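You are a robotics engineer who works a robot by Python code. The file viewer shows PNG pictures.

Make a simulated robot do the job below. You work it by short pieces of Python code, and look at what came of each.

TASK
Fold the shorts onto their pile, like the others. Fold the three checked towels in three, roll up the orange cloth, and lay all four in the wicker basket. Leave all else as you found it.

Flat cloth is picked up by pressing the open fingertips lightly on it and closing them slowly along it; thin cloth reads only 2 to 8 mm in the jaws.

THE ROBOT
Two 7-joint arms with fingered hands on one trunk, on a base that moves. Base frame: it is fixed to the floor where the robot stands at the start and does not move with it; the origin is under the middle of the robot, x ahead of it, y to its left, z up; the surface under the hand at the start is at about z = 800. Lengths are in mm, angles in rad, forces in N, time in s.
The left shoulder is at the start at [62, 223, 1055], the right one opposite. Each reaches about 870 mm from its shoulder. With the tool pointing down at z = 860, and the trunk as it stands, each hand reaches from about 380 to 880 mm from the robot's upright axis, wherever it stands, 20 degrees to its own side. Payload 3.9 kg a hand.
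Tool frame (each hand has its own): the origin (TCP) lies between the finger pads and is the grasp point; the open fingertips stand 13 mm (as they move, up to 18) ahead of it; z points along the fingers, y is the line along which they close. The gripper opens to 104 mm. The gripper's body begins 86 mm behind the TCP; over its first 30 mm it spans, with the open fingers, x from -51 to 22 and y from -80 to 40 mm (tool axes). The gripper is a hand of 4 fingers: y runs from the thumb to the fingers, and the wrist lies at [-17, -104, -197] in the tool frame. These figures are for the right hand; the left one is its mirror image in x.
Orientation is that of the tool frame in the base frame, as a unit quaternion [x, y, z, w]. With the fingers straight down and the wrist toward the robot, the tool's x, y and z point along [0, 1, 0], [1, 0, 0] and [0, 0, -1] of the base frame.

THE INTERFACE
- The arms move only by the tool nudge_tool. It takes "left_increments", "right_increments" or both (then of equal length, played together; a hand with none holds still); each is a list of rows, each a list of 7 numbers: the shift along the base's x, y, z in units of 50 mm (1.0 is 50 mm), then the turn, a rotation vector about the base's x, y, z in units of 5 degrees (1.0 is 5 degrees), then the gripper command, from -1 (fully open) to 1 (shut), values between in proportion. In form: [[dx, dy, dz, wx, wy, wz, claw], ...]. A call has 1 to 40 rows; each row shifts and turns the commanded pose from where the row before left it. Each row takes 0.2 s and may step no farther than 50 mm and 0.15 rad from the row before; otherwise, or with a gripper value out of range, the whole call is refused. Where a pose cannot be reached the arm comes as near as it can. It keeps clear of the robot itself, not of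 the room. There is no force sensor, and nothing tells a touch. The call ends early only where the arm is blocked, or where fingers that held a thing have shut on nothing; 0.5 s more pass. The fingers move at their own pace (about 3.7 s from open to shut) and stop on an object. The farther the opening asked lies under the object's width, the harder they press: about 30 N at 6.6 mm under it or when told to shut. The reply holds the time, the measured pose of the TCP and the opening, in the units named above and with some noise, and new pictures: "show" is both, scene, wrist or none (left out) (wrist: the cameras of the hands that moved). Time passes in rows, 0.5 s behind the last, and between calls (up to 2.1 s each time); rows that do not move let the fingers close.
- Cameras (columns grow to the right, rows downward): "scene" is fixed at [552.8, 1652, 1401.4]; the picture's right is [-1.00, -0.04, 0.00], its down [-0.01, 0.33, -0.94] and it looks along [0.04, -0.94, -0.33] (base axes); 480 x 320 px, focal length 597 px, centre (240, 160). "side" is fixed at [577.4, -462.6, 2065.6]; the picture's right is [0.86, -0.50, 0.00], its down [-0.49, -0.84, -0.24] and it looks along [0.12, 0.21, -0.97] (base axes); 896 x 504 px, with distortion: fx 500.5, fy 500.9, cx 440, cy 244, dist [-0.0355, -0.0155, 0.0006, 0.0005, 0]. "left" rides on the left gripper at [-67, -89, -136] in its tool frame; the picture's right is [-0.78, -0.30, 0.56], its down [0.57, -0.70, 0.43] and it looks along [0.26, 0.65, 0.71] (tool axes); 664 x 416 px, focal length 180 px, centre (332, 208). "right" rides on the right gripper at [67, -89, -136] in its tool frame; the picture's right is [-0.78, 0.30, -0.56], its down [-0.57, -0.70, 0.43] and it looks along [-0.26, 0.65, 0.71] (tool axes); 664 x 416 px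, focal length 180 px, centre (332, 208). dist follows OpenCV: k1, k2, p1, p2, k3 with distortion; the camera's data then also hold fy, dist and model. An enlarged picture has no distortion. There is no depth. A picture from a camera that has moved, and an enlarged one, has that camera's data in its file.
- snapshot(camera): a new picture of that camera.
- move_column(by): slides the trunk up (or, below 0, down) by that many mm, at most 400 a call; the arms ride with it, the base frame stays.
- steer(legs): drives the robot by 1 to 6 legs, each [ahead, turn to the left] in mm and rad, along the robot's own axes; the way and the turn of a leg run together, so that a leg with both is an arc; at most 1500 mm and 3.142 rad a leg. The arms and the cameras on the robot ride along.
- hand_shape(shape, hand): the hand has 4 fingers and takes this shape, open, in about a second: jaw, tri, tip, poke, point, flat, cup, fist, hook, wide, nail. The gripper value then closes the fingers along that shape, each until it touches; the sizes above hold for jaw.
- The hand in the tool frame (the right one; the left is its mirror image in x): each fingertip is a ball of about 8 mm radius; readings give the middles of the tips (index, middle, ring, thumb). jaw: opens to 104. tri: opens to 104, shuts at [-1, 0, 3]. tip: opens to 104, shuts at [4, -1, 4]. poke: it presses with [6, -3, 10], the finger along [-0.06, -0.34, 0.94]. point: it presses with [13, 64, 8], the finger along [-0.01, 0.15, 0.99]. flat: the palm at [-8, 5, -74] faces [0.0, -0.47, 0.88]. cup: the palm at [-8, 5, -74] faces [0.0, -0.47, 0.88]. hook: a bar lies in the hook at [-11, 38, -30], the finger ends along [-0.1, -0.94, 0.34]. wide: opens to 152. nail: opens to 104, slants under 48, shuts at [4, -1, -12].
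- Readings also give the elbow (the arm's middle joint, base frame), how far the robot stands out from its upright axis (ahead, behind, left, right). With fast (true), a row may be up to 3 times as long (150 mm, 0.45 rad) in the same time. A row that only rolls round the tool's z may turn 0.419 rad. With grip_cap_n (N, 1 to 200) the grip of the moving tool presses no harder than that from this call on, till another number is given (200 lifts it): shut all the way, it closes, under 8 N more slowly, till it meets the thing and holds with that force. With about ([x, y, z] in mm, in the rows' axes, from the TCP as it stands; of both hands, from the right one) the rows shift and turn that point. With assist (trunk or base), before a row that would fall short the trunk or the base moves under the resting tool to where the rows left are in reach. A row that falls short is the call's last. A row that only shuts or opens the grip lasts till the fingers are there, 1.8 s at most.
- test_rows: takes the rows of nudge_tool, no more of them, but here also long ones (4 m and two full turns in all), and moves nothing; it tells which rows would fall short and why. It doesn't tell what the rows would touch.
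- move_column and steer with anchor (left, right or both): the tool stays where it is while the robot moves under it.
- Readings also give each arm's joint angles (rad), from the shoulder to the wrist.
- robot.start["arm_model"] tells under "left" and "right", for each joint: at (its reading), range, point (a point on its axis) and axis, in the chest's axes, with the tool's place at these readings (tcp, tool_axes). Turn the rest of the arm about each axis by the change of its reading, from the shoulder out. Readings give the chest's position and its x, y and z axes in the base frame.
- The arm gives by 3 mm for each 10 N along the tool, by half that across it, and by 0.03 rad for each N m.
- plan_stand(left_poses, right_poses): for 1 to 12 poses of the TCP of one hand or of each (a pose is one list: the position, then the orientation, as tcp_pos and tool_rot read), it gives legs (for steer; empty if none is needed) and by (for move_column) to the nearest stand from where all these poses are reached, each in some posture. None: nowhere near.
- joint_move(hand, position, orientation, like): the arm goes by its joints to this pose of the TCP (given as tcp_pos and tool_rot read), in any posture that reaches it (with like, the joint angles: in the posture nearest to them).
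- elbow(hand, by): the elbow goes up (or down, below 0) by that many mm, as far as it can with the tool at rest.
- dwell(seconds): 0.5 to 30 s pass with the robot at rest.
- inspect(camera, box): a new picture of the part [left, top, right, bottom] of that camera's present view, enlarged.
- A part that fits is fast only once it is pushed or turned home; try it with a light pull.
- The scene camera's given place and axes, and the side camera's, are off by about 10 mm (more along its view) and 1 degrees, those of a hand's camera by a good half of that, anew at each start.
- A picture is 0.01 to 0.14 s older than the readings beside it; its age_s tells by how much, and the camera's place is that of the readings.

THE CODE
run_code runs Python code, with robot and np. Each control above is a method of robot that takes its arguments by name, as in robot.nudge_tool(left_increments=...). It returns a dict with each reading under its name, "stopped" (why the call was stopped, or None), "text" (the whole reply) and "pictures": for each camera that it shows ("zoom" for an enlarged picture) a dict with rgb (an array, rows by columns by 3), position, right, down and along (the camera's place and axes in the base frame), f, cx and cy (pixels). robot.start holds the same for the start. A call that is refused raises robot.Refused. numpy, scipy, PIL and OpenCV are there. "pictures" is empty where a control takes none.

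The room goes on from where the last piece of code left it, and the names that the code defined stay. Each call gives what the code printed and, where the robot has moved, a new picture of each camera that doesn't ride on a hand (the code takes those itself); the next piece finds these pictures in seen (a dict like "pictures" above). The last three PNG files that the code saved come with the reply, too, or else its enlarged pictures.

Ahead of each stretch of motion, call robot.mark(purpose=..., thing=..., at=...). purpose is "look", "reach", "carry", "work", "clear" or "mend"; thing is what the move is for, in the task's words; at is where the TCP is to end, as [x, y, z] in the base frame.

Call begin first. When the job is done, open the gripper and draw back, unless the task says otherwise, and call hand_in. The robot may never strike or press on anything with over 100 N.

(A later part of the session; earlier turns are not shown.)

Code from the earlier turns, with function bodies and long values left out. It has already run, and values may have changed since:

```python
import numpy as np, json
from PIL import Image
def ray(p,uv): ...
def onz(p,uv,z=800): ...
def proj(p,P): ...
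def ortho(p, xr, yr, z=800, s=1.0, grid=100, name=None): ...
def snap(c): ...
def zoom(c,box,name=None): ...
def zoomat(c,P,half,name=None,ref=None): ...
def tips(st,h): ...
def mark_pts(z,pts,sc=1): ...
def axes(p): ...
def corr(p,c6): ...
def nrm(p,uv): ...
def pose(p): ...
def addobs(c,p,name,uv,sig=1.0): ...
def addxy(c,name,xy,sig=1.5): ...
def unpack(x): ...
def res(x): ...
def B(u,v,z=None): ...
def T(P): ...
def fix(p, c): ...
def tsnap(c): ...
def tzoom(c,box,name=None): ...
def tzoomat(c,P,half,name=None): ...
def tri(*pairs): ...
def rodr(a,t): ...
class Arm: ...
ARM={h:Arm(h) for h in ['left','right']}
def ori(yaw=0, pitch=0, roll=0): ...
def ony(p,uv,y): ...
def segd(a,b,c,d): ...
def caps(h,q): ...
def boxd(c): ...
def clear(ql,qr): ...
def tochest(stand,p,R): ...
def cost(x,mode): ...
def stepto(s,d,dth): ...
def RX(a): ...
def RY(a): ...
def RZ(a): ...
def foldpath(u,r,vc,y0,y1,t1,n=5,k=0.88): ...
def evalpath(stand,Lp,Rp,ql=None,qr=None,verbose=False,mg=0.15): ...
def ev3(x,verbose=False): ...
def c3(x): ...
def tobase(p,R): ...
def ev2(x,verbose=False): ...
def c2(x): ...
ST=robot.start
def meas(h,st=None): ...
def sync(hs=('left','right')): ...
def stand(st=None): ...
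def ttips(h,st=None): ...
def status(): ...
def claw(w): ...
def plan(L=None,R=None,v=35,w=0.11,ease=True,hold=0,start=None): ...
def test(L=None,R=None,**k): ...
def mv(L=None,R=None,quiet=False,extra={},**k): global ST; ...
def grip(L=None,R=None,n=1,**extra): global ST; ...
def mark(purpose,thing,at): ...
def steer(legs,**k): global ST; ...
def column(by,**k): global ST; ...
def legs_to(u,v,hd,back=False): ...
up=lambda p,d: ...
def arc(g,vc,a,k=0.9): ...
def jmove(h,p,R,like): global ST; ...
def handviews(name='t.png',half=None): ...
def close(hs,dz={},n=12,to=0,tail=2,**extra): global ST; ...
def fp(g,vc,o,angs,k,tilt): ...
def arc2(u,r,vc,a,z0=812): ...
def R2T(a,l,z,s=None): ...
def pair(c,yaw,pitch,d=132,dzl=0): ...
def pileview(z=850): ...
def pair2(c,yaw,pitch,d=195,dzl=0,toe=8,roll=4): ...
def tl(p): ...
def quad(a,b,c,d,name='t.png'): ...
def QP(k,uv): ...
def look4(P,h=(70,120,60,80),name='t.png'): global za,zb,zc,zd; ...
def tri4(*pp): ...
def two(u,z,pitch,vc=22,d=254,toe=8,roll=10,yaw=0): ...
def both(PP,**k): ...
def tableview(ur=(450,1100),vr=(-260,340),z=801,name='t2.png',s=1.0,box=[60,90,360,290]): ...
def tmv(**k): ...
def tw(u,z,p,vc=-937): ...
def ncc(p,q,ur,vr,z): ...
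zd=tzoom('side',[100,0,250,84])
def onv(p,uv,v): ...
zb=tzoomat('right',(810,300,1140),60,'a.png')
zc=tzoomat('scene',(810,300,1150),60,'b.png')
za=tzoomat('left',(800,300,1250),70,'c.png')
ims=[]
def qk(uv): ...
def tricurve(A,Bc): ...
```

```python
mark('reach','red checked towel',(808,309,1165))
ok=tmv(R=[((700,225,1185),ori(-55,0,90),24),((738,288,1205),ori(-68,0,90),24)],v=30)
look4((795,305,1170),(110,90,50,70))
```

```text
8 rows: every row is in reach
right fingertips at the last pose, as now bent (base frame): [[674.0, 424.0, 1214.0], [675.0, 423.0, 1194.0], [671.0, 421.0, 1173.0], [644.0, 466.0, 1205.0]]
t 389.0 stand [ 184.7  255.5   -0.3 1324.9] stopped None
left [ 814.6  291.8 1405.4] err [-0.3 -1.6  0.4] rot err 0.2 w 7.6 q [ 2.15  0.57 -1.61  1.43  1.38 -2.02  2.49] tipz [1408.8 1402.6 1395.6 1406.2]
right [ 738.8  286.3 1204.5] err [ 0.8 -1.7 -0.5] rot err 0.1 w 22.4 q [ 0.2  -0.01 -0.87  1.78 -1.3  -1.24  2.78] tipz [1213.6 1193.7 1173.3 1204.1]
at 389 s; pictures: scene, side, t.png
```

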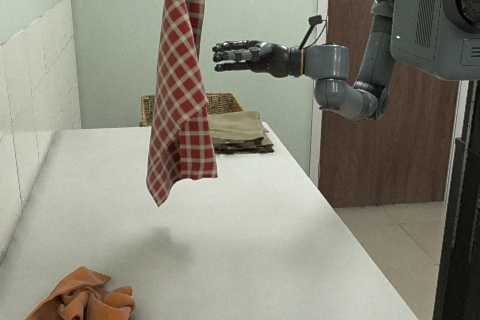

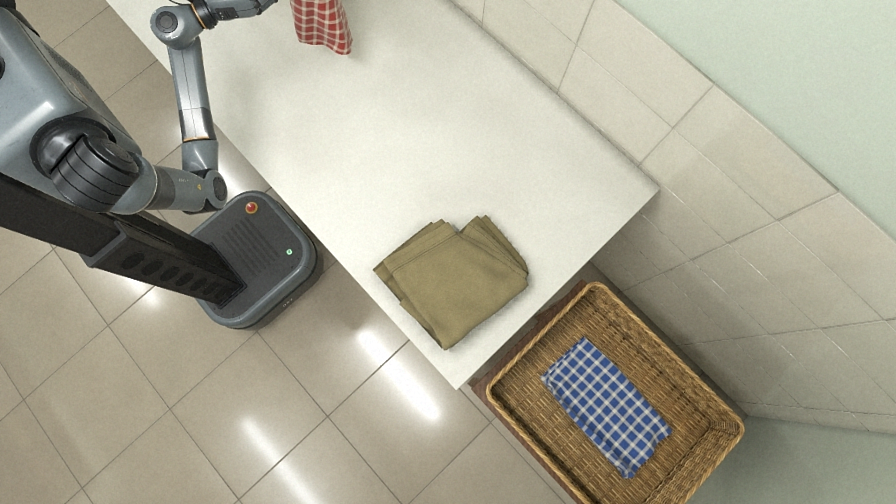

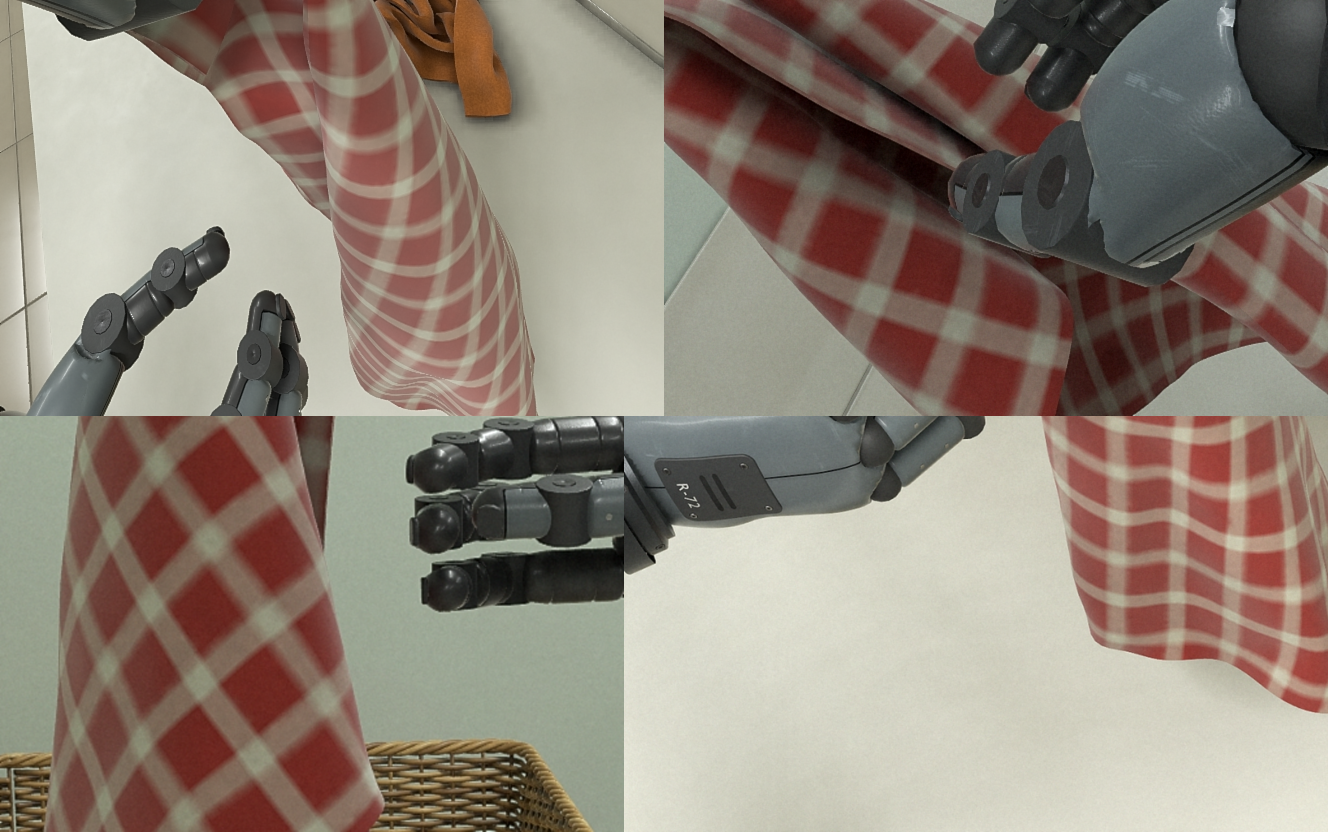

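```python
LE=[(208,88),(225,110),(240,130),(262,150),(280,175),(300,195),(328,215)]
fl=tricurve([(668,20),(760,72),(860,125),(945,165)],LE)
print('upper bound'); _=tricurve([(760,45),(860,105),(945,145)],LE)
print('long'); lg=tricurve([(800,60),(900,105),(975,140)],[(305,0),(318,100),(328,200),(340,270),(350,340)])
zb2=tzoomat('right',(790,305,1200),50,'a.png')
```

```text
(668, 20) [ 778.  309. 1293.] [0.0, 0.0] [233. 121.]
(760, 72) [ 781.  308. 1264.] [0.0, 0.0] [260. 148.]
(860, 125) [ 783.  305. 1230.] [0.0, 0.0] [285. 180.]
(945, 165) [ 788.  302. 1197.] [0.0, 0.0] [314. 205.]
upper bound
(760, 45) [ 782.  301. 1268.] [0.0, 0.0] [266. 156.]
(860, 105) [ 784.  300. 1233.] [0.0, 0.0] [291. 186.]
(945, 145) [ 791.  296. 1200.] [0.0, 0.0] [323. 212.]
long
(800, 60) [ 805.  296. 1254.] [0.1, 0.1] [323. 149.]
(900, 105) [ 796.  293. 1219.] [0.2, 0.2] [328. 197.]
(975, 140) [ 790.  289. 1192.] [0.1, 0.1] [333. 232.]
at 389 s; pictures: a.png
```

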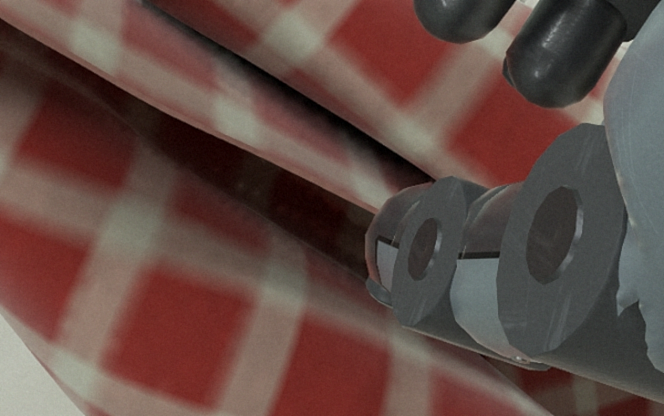

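```python
ok=tmv(R=[((762,303,1250),ori(-70,0,90),17),((784,307,1258),ori(-70,0,90),17),((792,306,1236),ori(-70,0,90),17)],v=16)
print(np.round(ttips('right')))
look4((795,305,1225),(80,70,50,70))
```

```text
8 rows: every row is in reach
right fingertips at the last pose, as now bent (base frame): [[719.0, 457.0, 1245.0], [719.0, 457.0, 1225.0], [716.0, 455.0, 1205.0], [697.0, 490.0, 1236.0]]
t 391.1 stand [ 184.5  255.6   -0.3 1325. ] stopped None
left [ 814.4  292.  1405.5] err [-0.6 -1.3  0.5] rot err 0.2 w 7.6 q [ 2.15  0.57 -1.61  1.43  1.38 -2.02  2.49] tipz [1408.9 1402.7 1395.7 1406.3]
right [ 791.8  305.3 1235.3] err [-0.2 -0.7 -0.7] rot err 0.2 w 17.1 q [ 0.5  -0.   -0.86  1.61 -1.12 -1.38  2.82] tipz [1243.5 1224.5 1204.4 1235.8]
[[ 801.  292. 1243.]
 [ 801.  292. 1224.]
 [ 798.  289. 1204.]
 [ 789.  322. 1236.]]
at 392 s; pictures: scene, side, t.png
```

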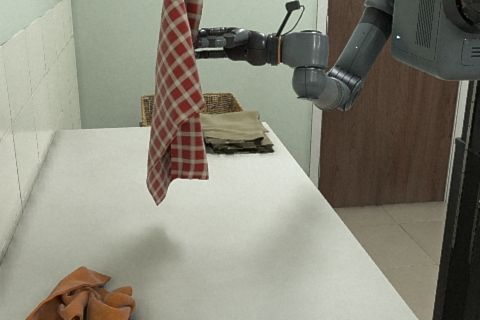

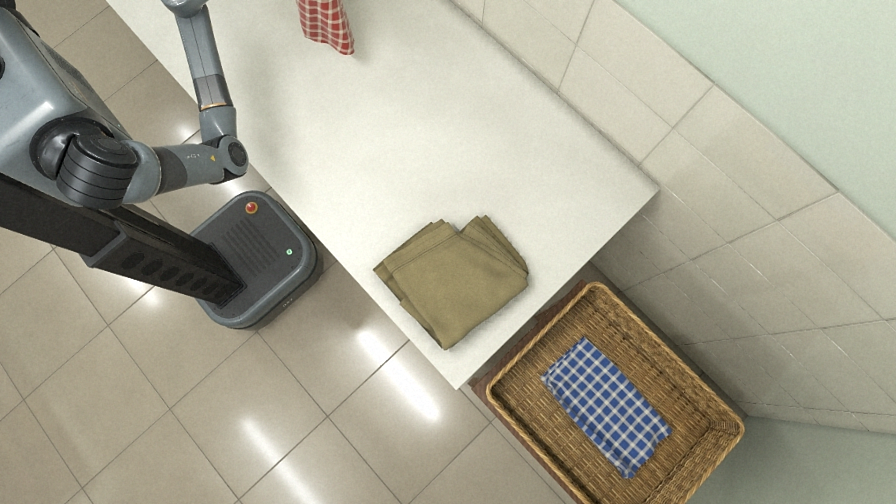

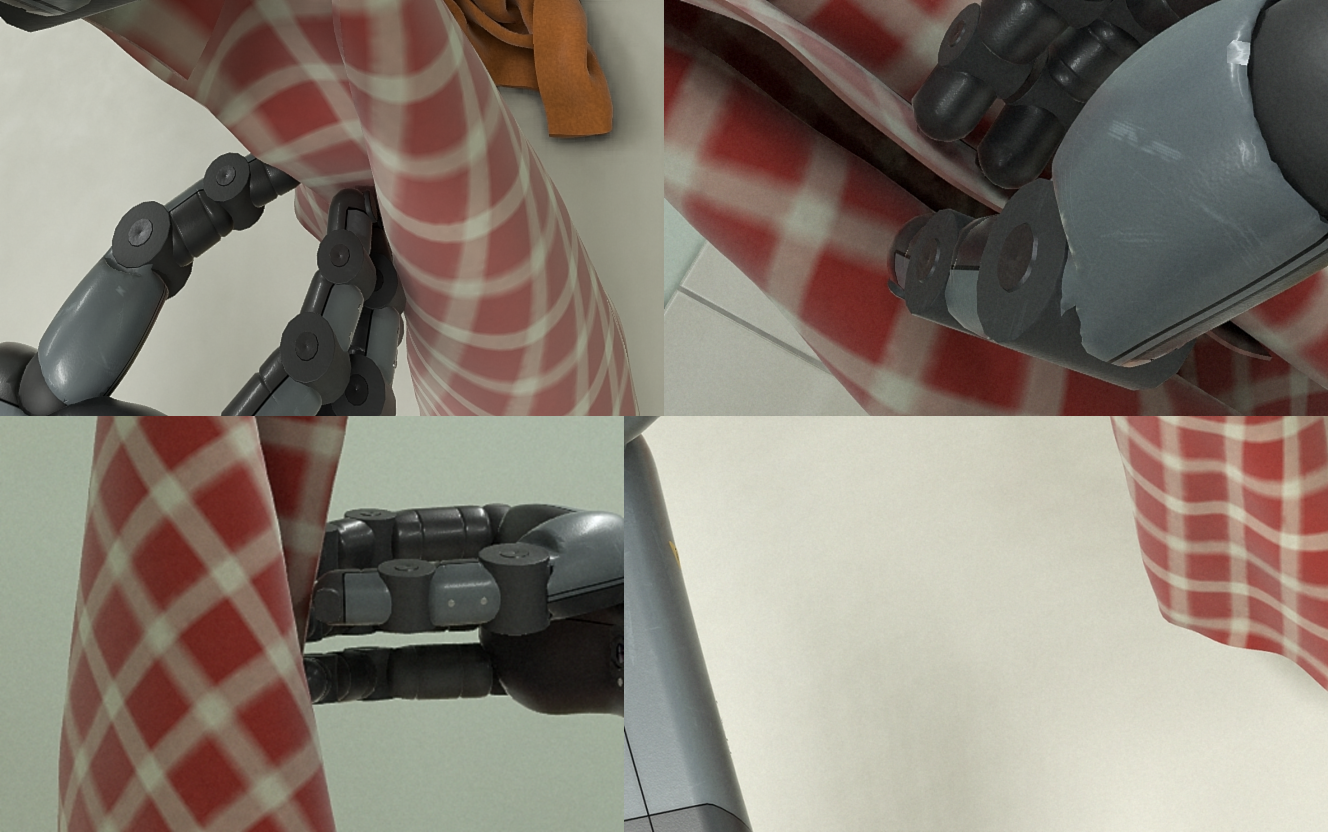

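```python
SE=[(347,417),(335,490),(322,560),(312,620),(303,660),(290,740),(278,830)]
fl=tricurve([(760,52),(880,128),(1000,208),(1270,358)],SE)
LE=[(205,105),(245,145),(285,175),(320,198)]
fl=tricurve([(760,52),(880,128),(1000,208)],LE)
print(np.round(onv(zb,QP(1,(1270,358)),300)),np.round(onz(zb,QP(1,(1270,358)),1128)))
```

```text
(760, 52) [ 785.  307. 1287.] [0.1, 0.1] [345. 426.]
(880, 128) [ 791.  305. 1258.] [0.0, 0.0] [329. 521.]
(1000, 208) [ 797.  304. 1224.] [0.0, 0.0] [310. 631.]
(1270, 358) [ 801.  296. 1150.] [10.2, 10.2] [278. 830.]
(760, 52) [ 781.  308. 1288.] [0.0, 0.0] [246. 146.]
(880, 128) [ 788.  306. 1259.] [0.0, 0.0] [291. 179.]
(1000, 208) [ 791.  307. 1228.] [2.5, 2.5] [320. 198.]
[ 789.  300. 1149.] [ 810.  294. 1128.]
at 392 s; pictures: none, as the robot has not moved
```

```python
ok=tmv(R=[((806,302,1208),ori(-72,0,90),12),((824,299,1180),ori(-72,0,90),12),((834,298,1164),ori(-72,0,90),12)],v=14,hold=1)
print(np.round(ttips('right')))
look4((830,298,1160),(70,70,40,70))
```

```text
9 rows: every row is in reach
right fingertips at the last pose, as now bent (base frame): [[760.0, 461.0, 1172.0], [760.0, 461.0, 1153.0], [757.0, 458.0, 1133.0], [742.0, 489.0, 1164.0]]
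t 396.1 stand [ 184.4  255.8   -0.3 1324.5] stopped None
left [ 814.4  292.  1405.6] err [-0.6 -1.3  0.6] rot err 0.2 w 6.2 q [ 2.15  0.57 -1.61  1.43  1.38 -2.02  2.48] tipz [1408.  1401.5 1396.2 1405.4]
right [ 833.6  296.9 1164.2] err [-0.4 -1.1  0.2] rot err 0.3 w 10.4 q [ 0.44 -0.08 -0.74  1.35 -1.28 -1.21  3.01] tipz [1171.2 1152.9 1133.2 1164.3]
[[ 842.  286. 1171.]
 [ 842.  285. 1153.]
 [ 838.  283. 1133.]
 [ 832.  313. 1164.]]
at 397 s; pictures: scene, side, t.png
```

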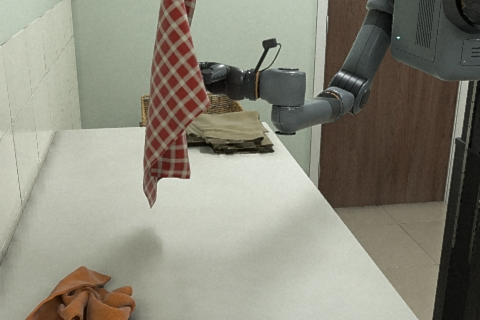

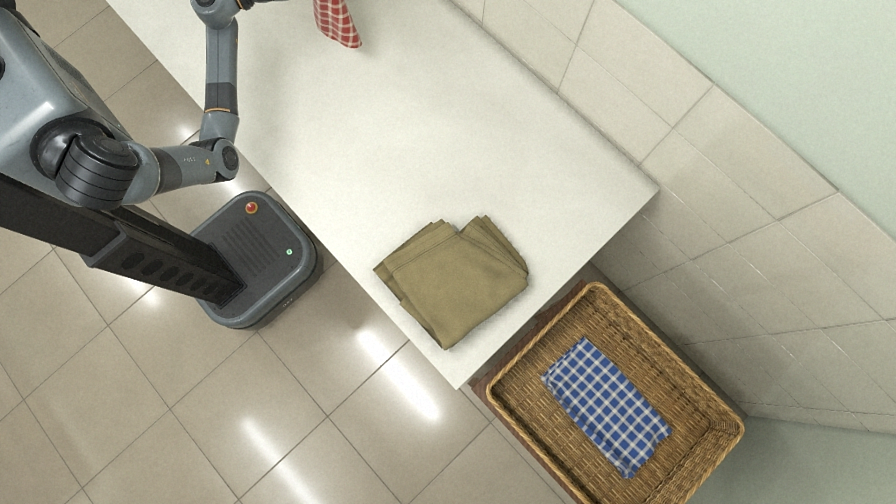

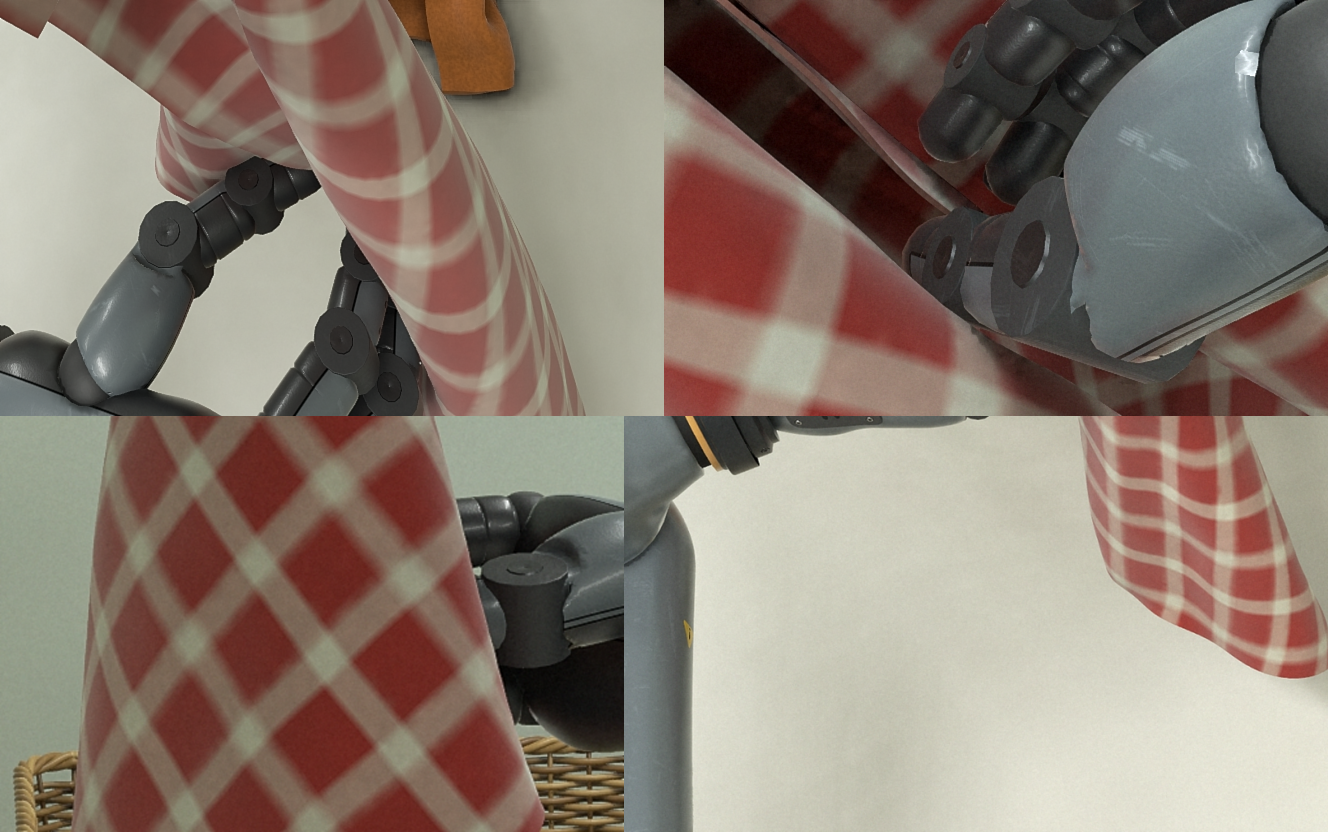

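```python
LE=[(50,22),(160,100),(200,135),(235,152),(270,162),(305,168),(340,175)]
fl=tricurve([(700,2),(780,62),(840,122),(900,175),(955,210)],LE)
P_,R_=meas('right'); print(np.round(R_.inv().apply(fl-P_)))
zb2=tzoomat('right',P_,35,'a.png')
```

```text
(700, 2) [ 808.  302. 1233.] [0.0, 0.0] [232. 151.]
(780, 62) [ 816.  301. 1216.] [0.0, 0.0] [267. 161.]
(840, 122) [ 823.  302. 1200.] [0.0, 0.0] [290. 165.]
(900, 175) [ 832.  302. 1182.] [0.0, 0.0] [321. 171.]
(955, 210) [ 838.  302. 1166.] [1.5, 1.5] [338. 175.]
[[ 69. -13. -22.]
 [ 52.  -9. -15.]
 [ 36.  -8.  -8.]
 [ 17.  -5.   0.]
 [  2.  -4.   6.]]
at 397 s; pictures: a.png
```

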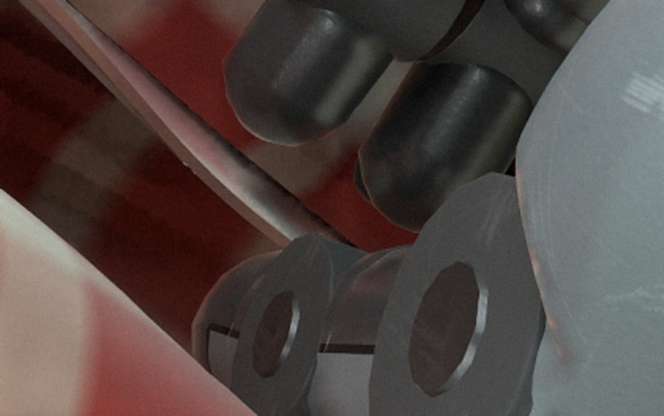

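```python
ok=tmv(R=[((838,303,1164),ori(-72,0,90),24)],v=4,hold=2)
look4((830,298,1160),(70,70,40,70))
```

```text
4 rows: every row is in reach
right fingertips at the last pose, as now bent (base frame): [[761.0, 470.0, 1172.0], [761.0, 469.0, 1153.0], [758.0, 467.0, 1133.0], [746.0, 493.0, 1164.0]]
t 398.4 stand [ 184.5  255.6   -0.3 1325.2] stopped None
left [ 814.5  291.8 1405.4] err [-0.4 -1.6  0.4] rot err 0.2 w 6.2 q [ 2.15  0.57 -1.61  1.43  1.38 -2.02  2.49] tipz [1407.8 1401.3 1396.  1405.2]
right [ 838.2  300.7 1164.1] err [ 0.2 -2.3  0.1] rot err 0.3 w 21.6 q [ 0.44 -0.11 -0.72  1.32 -1.31 -1.18  3.02] tipz [1172.1 1152.5 1133.4 1163. ]
at 400 s; pictures: scene, side, t.png
```

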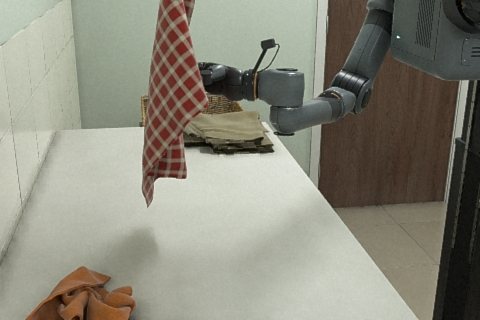

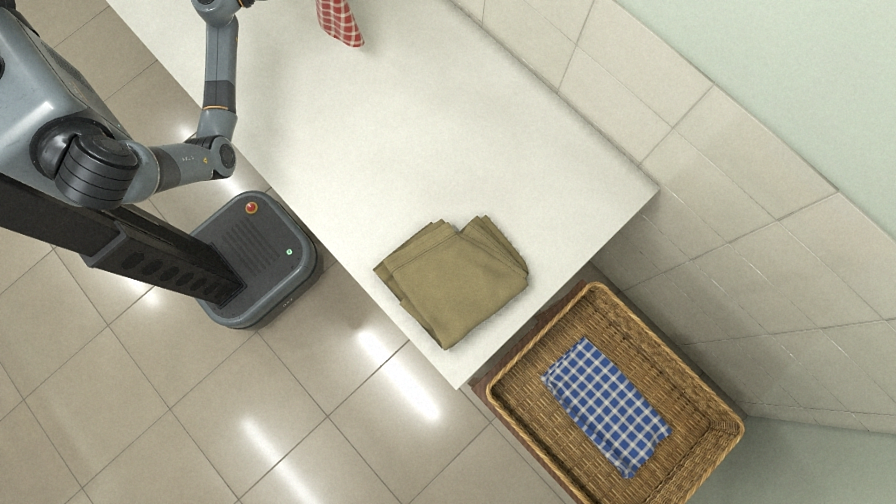

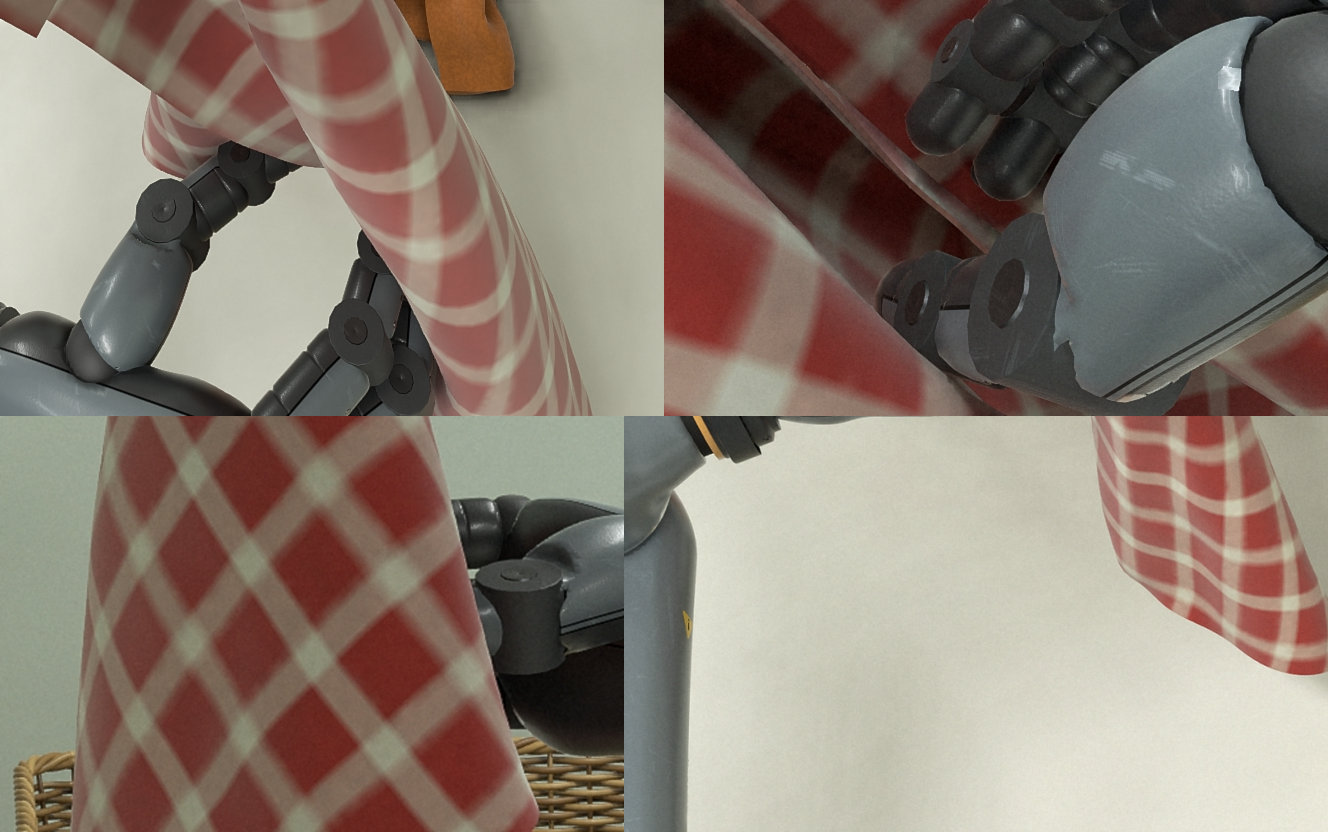

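```python
LE=[(50,22),(160,98),(225,135),(270,153),(320,167),(370,178)]
fl=tricurve([(722,2),(790,72),(850,132),(920,196),(985,250)],LE)
P_,R_=meas('right'); print(np.round(R_.inv().apply(fl-P_))); print(ST['right_fingertips'])
hv=tzoom('right',[200,130,520,416],'a.png')
```

```text
(722, 2) [ 816.  299. 1229.] [0.0, 0.0] [262. 150.]
(790, 72) [ 822.  301. 1212.] [0.0, 0.0] [282. 156.]
(850, 132) [ 828.  302. 1195.] [0.0, 0.0] [303. 162.]
(920, 196) [ 838.  303. 1173.] [0.0, 0.0] [337. 171.]
(985, 250) [ 849.  302. 1150.] [0.4, 0.4] [370. 178.]
[[ 65.  -5. -21.]
 [ 48.  -5. -16.]
 [ 31.  -5.  -9.]
 [  9.  -2.   0.]
 [-14.   2.  11.]]
[[8.0, 18.9, 3.9], [-11.6, 18.6, 3.7], [-30.7, 20.0, -0.3], [-1.1, -20.8, 2.7]]
at 401 s; pictures: a.png
```

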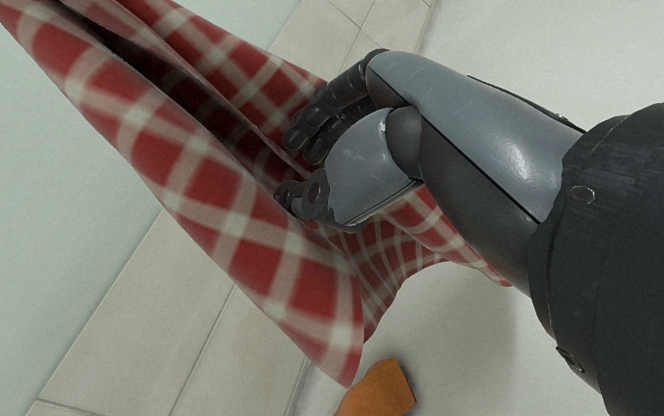

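```python
ok=tmv(R=[((826,305,1198),ori(-72,0,90),18)],v=12,hold=1)
look4((826,302,1195),(70,70,40,70))
```

```text
6 rows: every row is in reach
right fingertips at the last pose, as now bent (base frame): [[752.0, 464.0, 1206.0], [752.0, 464.0, 1187.0], [749.0, 461.0, 1167.0], [730.0, 498.0, 1197.0]]
t 402.6 stand [ 184.4  255.8   -0.3 1325. ] stopped None
left [ 814.5  292.  1405.6] err [-0.5 -1.3  0.6] rot err 0.2 w 6.2 q [ 2.15  0.57 -1.61  1.43  1.38 -2.02  2.49] tipz [1408.  1401.5 1396.2 1405.4]
right [ 825.7  303.2 1198. ] err [-0.3 -1.8  0. ] rot err 0.3 w 12.0 q [ 0.52 -0.03 -0.82  1.43 -1.16 -1.32  2.95] tipz [1206.2 1187.2 1168.2 1198.6]
at 404 s; pictures: scene, side, t.png
```

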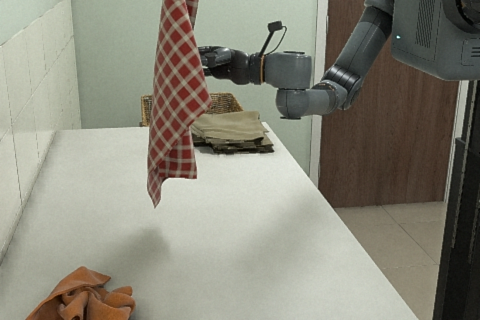

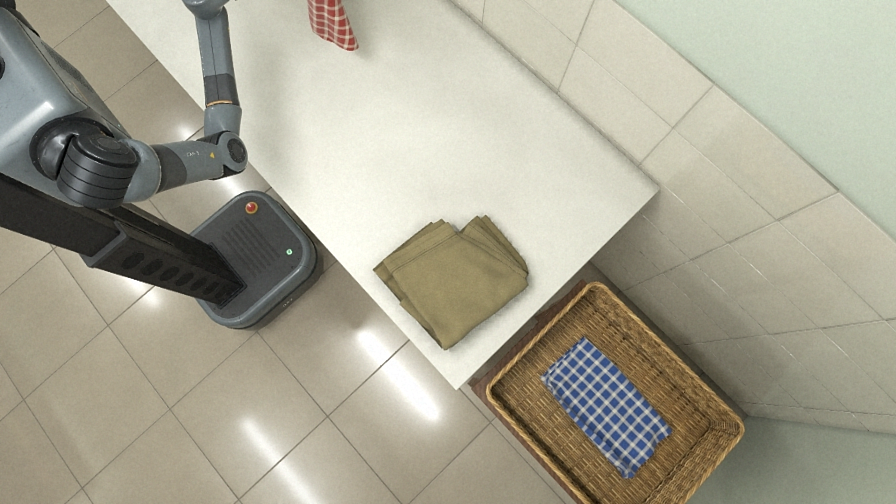

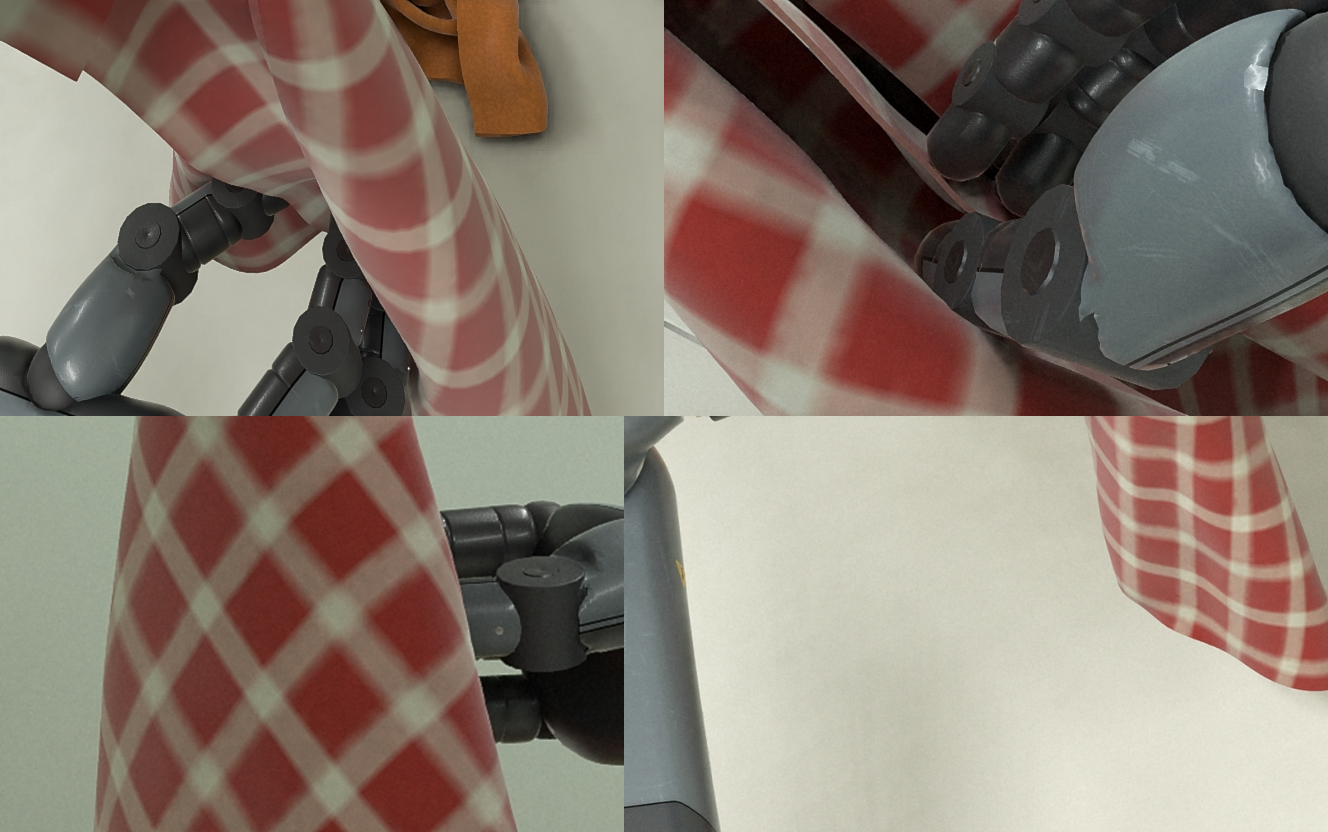

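```python
LE=[(85,72),(150,125),(195,168),(240,187),(280,200),(305,217),(325,232)]
fl=tricurve([(760,3),(830,70),(880,125),(930,180),(965,205),(1003,222)],LE)
P_,R_=meas('right'); tl=R_.inv().apply(fl-P_); print(np.round(tl)); print(ST['right_fingertips'])
```

```text
(760, 3) [ 795.  304. 1262.] [0.0, 0.0] [205. 172.]
(830, 70) [ 800.  305. 1246.] [0.0, 0.0] [229. 182.]
(880, 125) [ 803.  307. 1233.] [0.0, 0.0] [243. 188.]
(930, 180) [ 807.  309. 1219.] [0.0, 0.0] [259. 193.]
(965, 205) [ 812.  308. 1208.] [0.0, 0.0] [280. 200.]
(1003, 222) [ 815.  306. 1198.] [0.0, 0.0] [298. 212.]
[[ 64. -10. -28.]
 [ 48. -10. -24.]
 [ 35. -11. -20.]
 [ 21. -12. -16.]
 [ 11.  -9. -12.]
 [  0.  -6.  -9.]]
[[8.2, 12.4, 2.2], [-10.8, 13.8, 3.9], [-29.8, 8.3, 0.7], [0.6, -11.7, 1.6]]
at 404 s; pictures: none, as the robot has not moved
```

```python
close(['right'],n=3,tail=2); print(ST['right_fingertips'])
look4((826,302,1195),(70,70,40,70))
```

```text
t 407.8 stand [ 184.5  255.7   -0.3 1325. ] stopped None
left [ 814.5  291.9 1405.5] err [-0.4 -1.5  0.5] rot err 0.2 w 6.2 q [ 2.15  0.57 -1.61  1.43  1.38 -2.02  2.49] tipz [1407.9 1401.4 1396.1 1405.3]
right [ 825.7  303.3 1198. ] err [-0.3 -1.7  0. ] rot err 0.2 w 3.9 q [ 0.52 -0.03 -0.82  1.43 -1.16 -1.32  2.95] tipz [1206.3 1186.5 1168.8 1199.1]
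[[8.3, 10.4, 3.7], [-11.5, 10.4, 2.7], [-29.2, 4.7, -0.4], [1.1, -4.6, 1.0]]
at 409 s; pictures: scene, side, t.png
```

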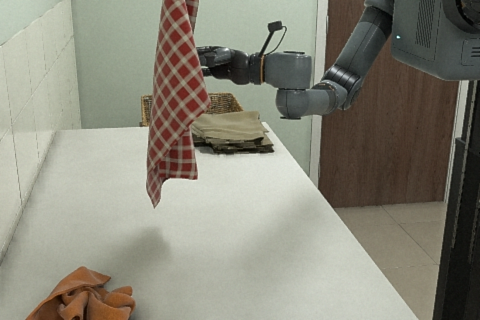

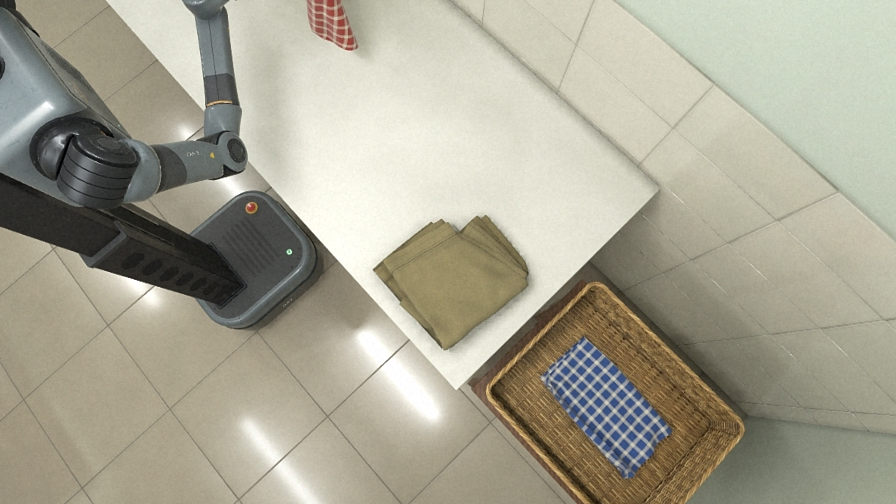

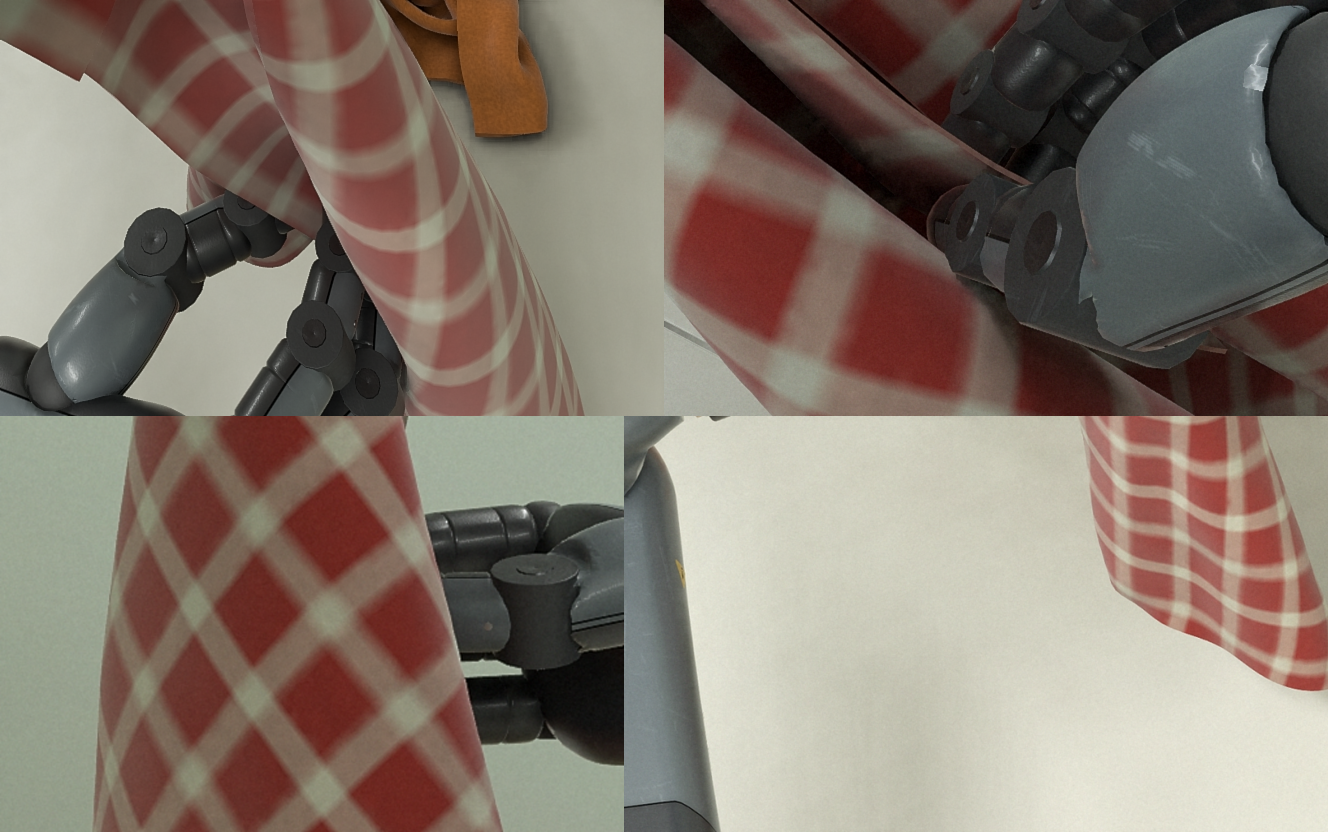

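```python
mark('work','red checked towel',(765,130,1385))
Lp=[((815,315,1402),ori(68,15,-24),0),((795,335,1395),ori(40,18,-22),0),((770,330,1385),ori(10,20,-20),0)]
Rp=[((765,265,1222),ori(-55,0,80),0),((745,185,1285),ori(-25,10,50),0),((765,130,1385),ori(8,22,15),0)]
ok=tmv(L=Lp,R=Rp,v=30,w=0.12,hold=2)
look4((770,230,1300),(200,200,110,120))
```

```text
19 rows: every row is in reach
left fingertips at the last pose, as now bent (base frame): [[691.0, 486.0, 1389.0], [686.0, 504.0, 1383.0], [677.0, 520.0, 1378.0], [677.0, 491.0, 1386.0]]
right fingertips at the last pose, as now bent (base frame): [[724.0, 306.0, 1387.0], [733.0, 290.0, 1383.0], [734.0, 269.0, 1379.0], [713.0, 294.0, 1382.0]]
t 413.0 stand [ 184.5  255.6   -0.3 1325.5] stopped None
left [ 769.2  327.6 1385.2] err [-0.8 -2.4  0.2] rot err 0.1 w 5.9 q [ 2.09  1.4  -1.67  2.26  1.05 -1.03  1.8 ] tipz [1387.9 1382.4 1377.5 1385.8]
right [ 765.2  128.7 1385.3] err [ 0.2 -1.3  0.3] rot err 0.2 w 3.1 q [ 0.9   0.89 -0.24  2.19  0.9  -1.5   0.9 ] tipz [1387.9 1383.5 1380.3 1382.9]
at 414 s; pictures: scene, side, t.png
```

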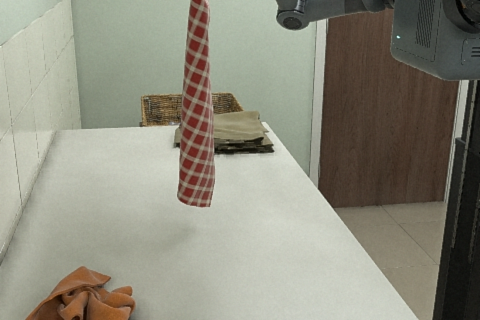

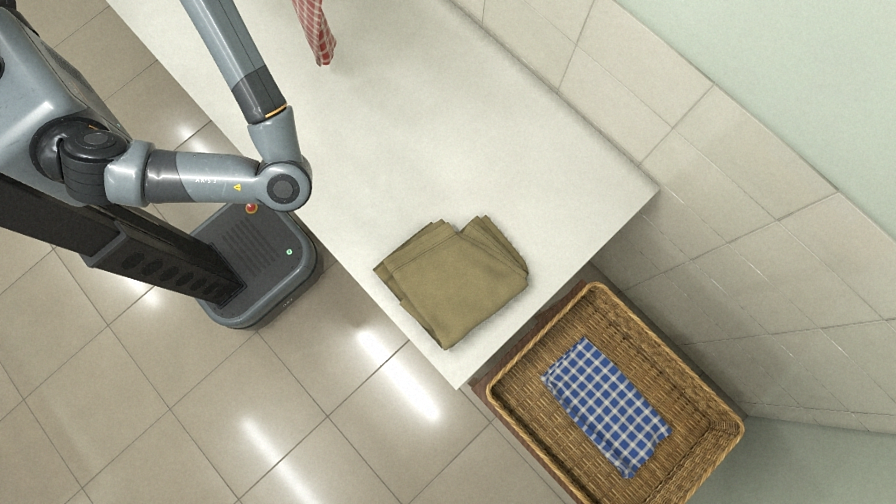

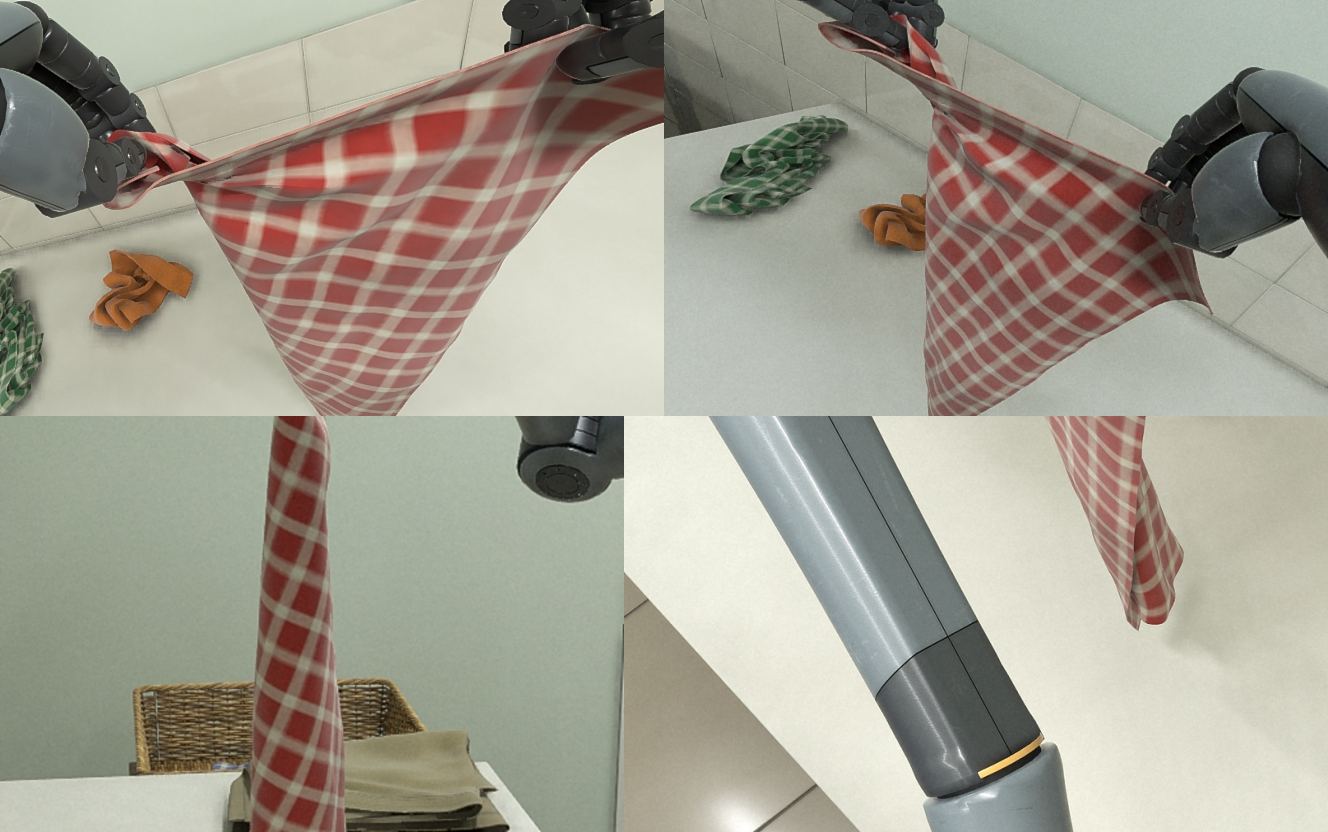

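```python
mark('mend','red checked towel',(770,330,1190))
Lp=[((770,315,1318),ori(5,10,-52),0),((770,262,1255),ori(0,0,-80),0)]
Rp=[((765,130,1392),ori(6,22,20),0),((765,130,1398),ori(4,22,25),0)]
ok=tmv(L=Lp,R=Rp,v=32,w=0.13)
if ok:
    grip(L=30,n=2)
    mv(L=[((768,300,1245),ori(0,0,-85),32),((765,335,1190),ori(0,0,-90),32)],v=28,hold=2)
    look4((770,200,1200),(170,120,80,120))
```

```text
11 rows: every row is in reach
left fingertips at the last pose, as now bent (base frame): [[703.0, 422.0, 1263.0], [704.0, 425.0, 1245.0], [699.0, 430.0, 1226.0], [692.0, 426.0, 1255.0]]
right fingertips at the last pose, as now bent (base frame): [[724.0, 305.0, 1401.0], [733.0, 290.0, 1394.0], [734.0, 270.0, 1388.0], [713.0, 294.0, 1396.0]]
t 417.2 stand [ 184.6  255.7   -0.3 1325.2] stopped None
left [ 769.7  260.3 1256.1] err [-0.3 -1.7  1.1] rot err 0.2 w 5.9 q [ 0.79  1.18 -1.    2.02  0.13 -0.07  2.62] tipz [1263.  1245.6 1226.9 1254.3]
right [ 765.4  128.8 1397.4] err [ 0.4 -1.2 -0.6] rot err 0.3 w 2.5 q [ 0.86  0.85 -0.15  2.18  0.94 -1.47  0.96] tipz [1401.2 1394.5 1387.8 1396.1]
t 418.4 stand [ 184.5  255.7   -0.3 1325.2] stopped None
left [ 769.6  260.6 1256. ] err [-0.4 -1.4  1. ] rot err 0.2 w 31.4 q [ 0.79  1.18 -1.    2.02  0.13 -0.07  2.62] tipz [1264.5 1244.7 1224.5 1255. ]
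right [ 764.8  127.9 1397.9] err [-0.2 -2.1 -0.1] rot err 0.3 w 2.5 q [ 0.85  0.85 -0.15  2.18  0.95 -1.47  0.96] tipz [1401.4 1395.  1388.3 1396.6]
t 420.2 stand [ 184.4  255.8   -0.3 1325.2] stopped None
left [ 764.2  333.9 1190.7] err [-0.8 -1.1  0.7] rot err 0.2 w 32.5 q [ 0.37  1.07 -0.73  1.9   0.12  0.23  2.46] tipz [1200.2 1179.4 1158.5 1190.6]
right [ 764.7  128.  1397.9] err [-0.3 -2.  -0.1] rot err 0.3 w 2.5 q [ 0.85  0.85 -0.15  2.18  0.95 -1.47  0.96] tipz [1401.4 1395.  1388.3 1396.6]
at 421 s; pictures: scene, side, t.png
```

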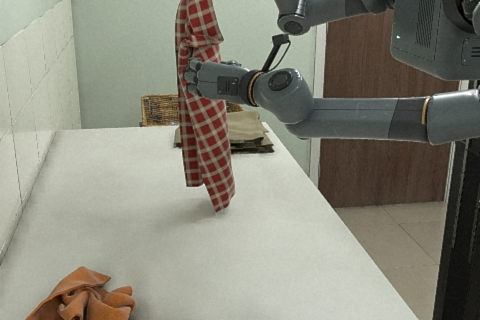

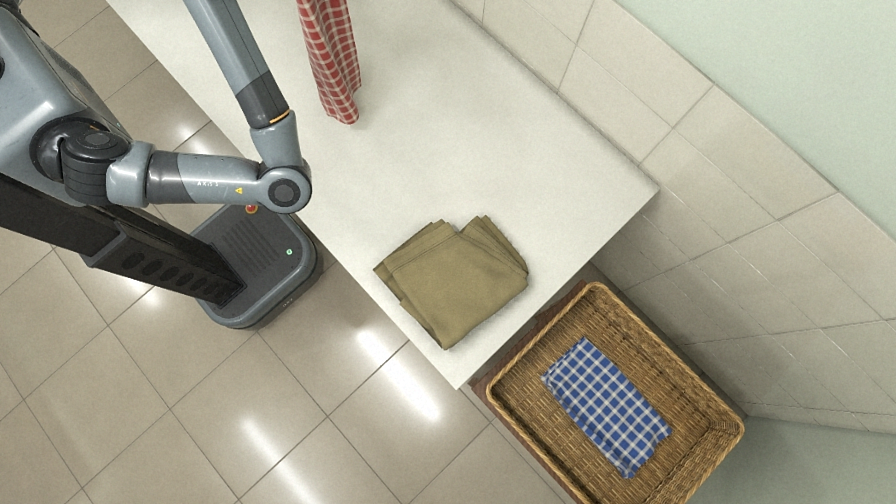

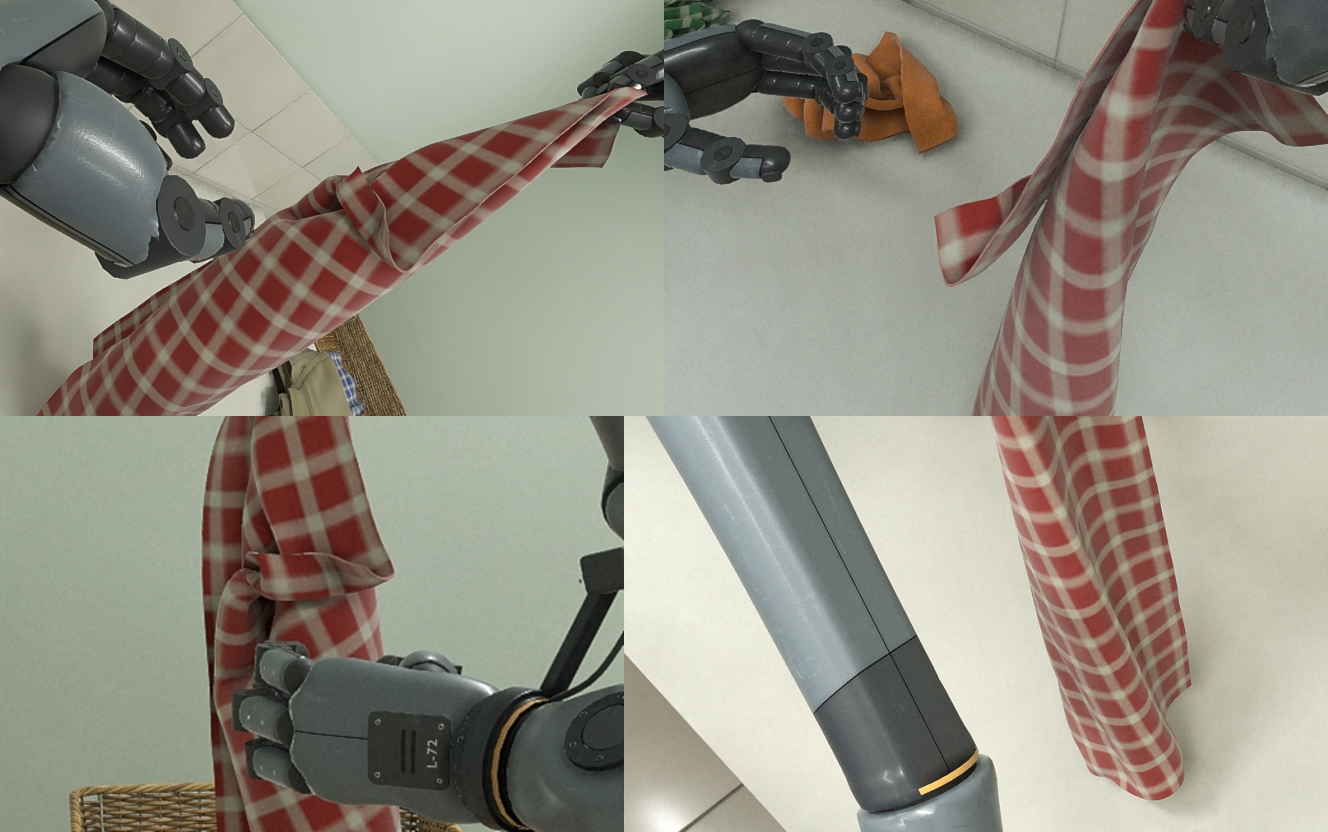

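```python
look4((750,185,1225),(45,60,35,120))
```

```text
at 421 s; pictures: t.png
```

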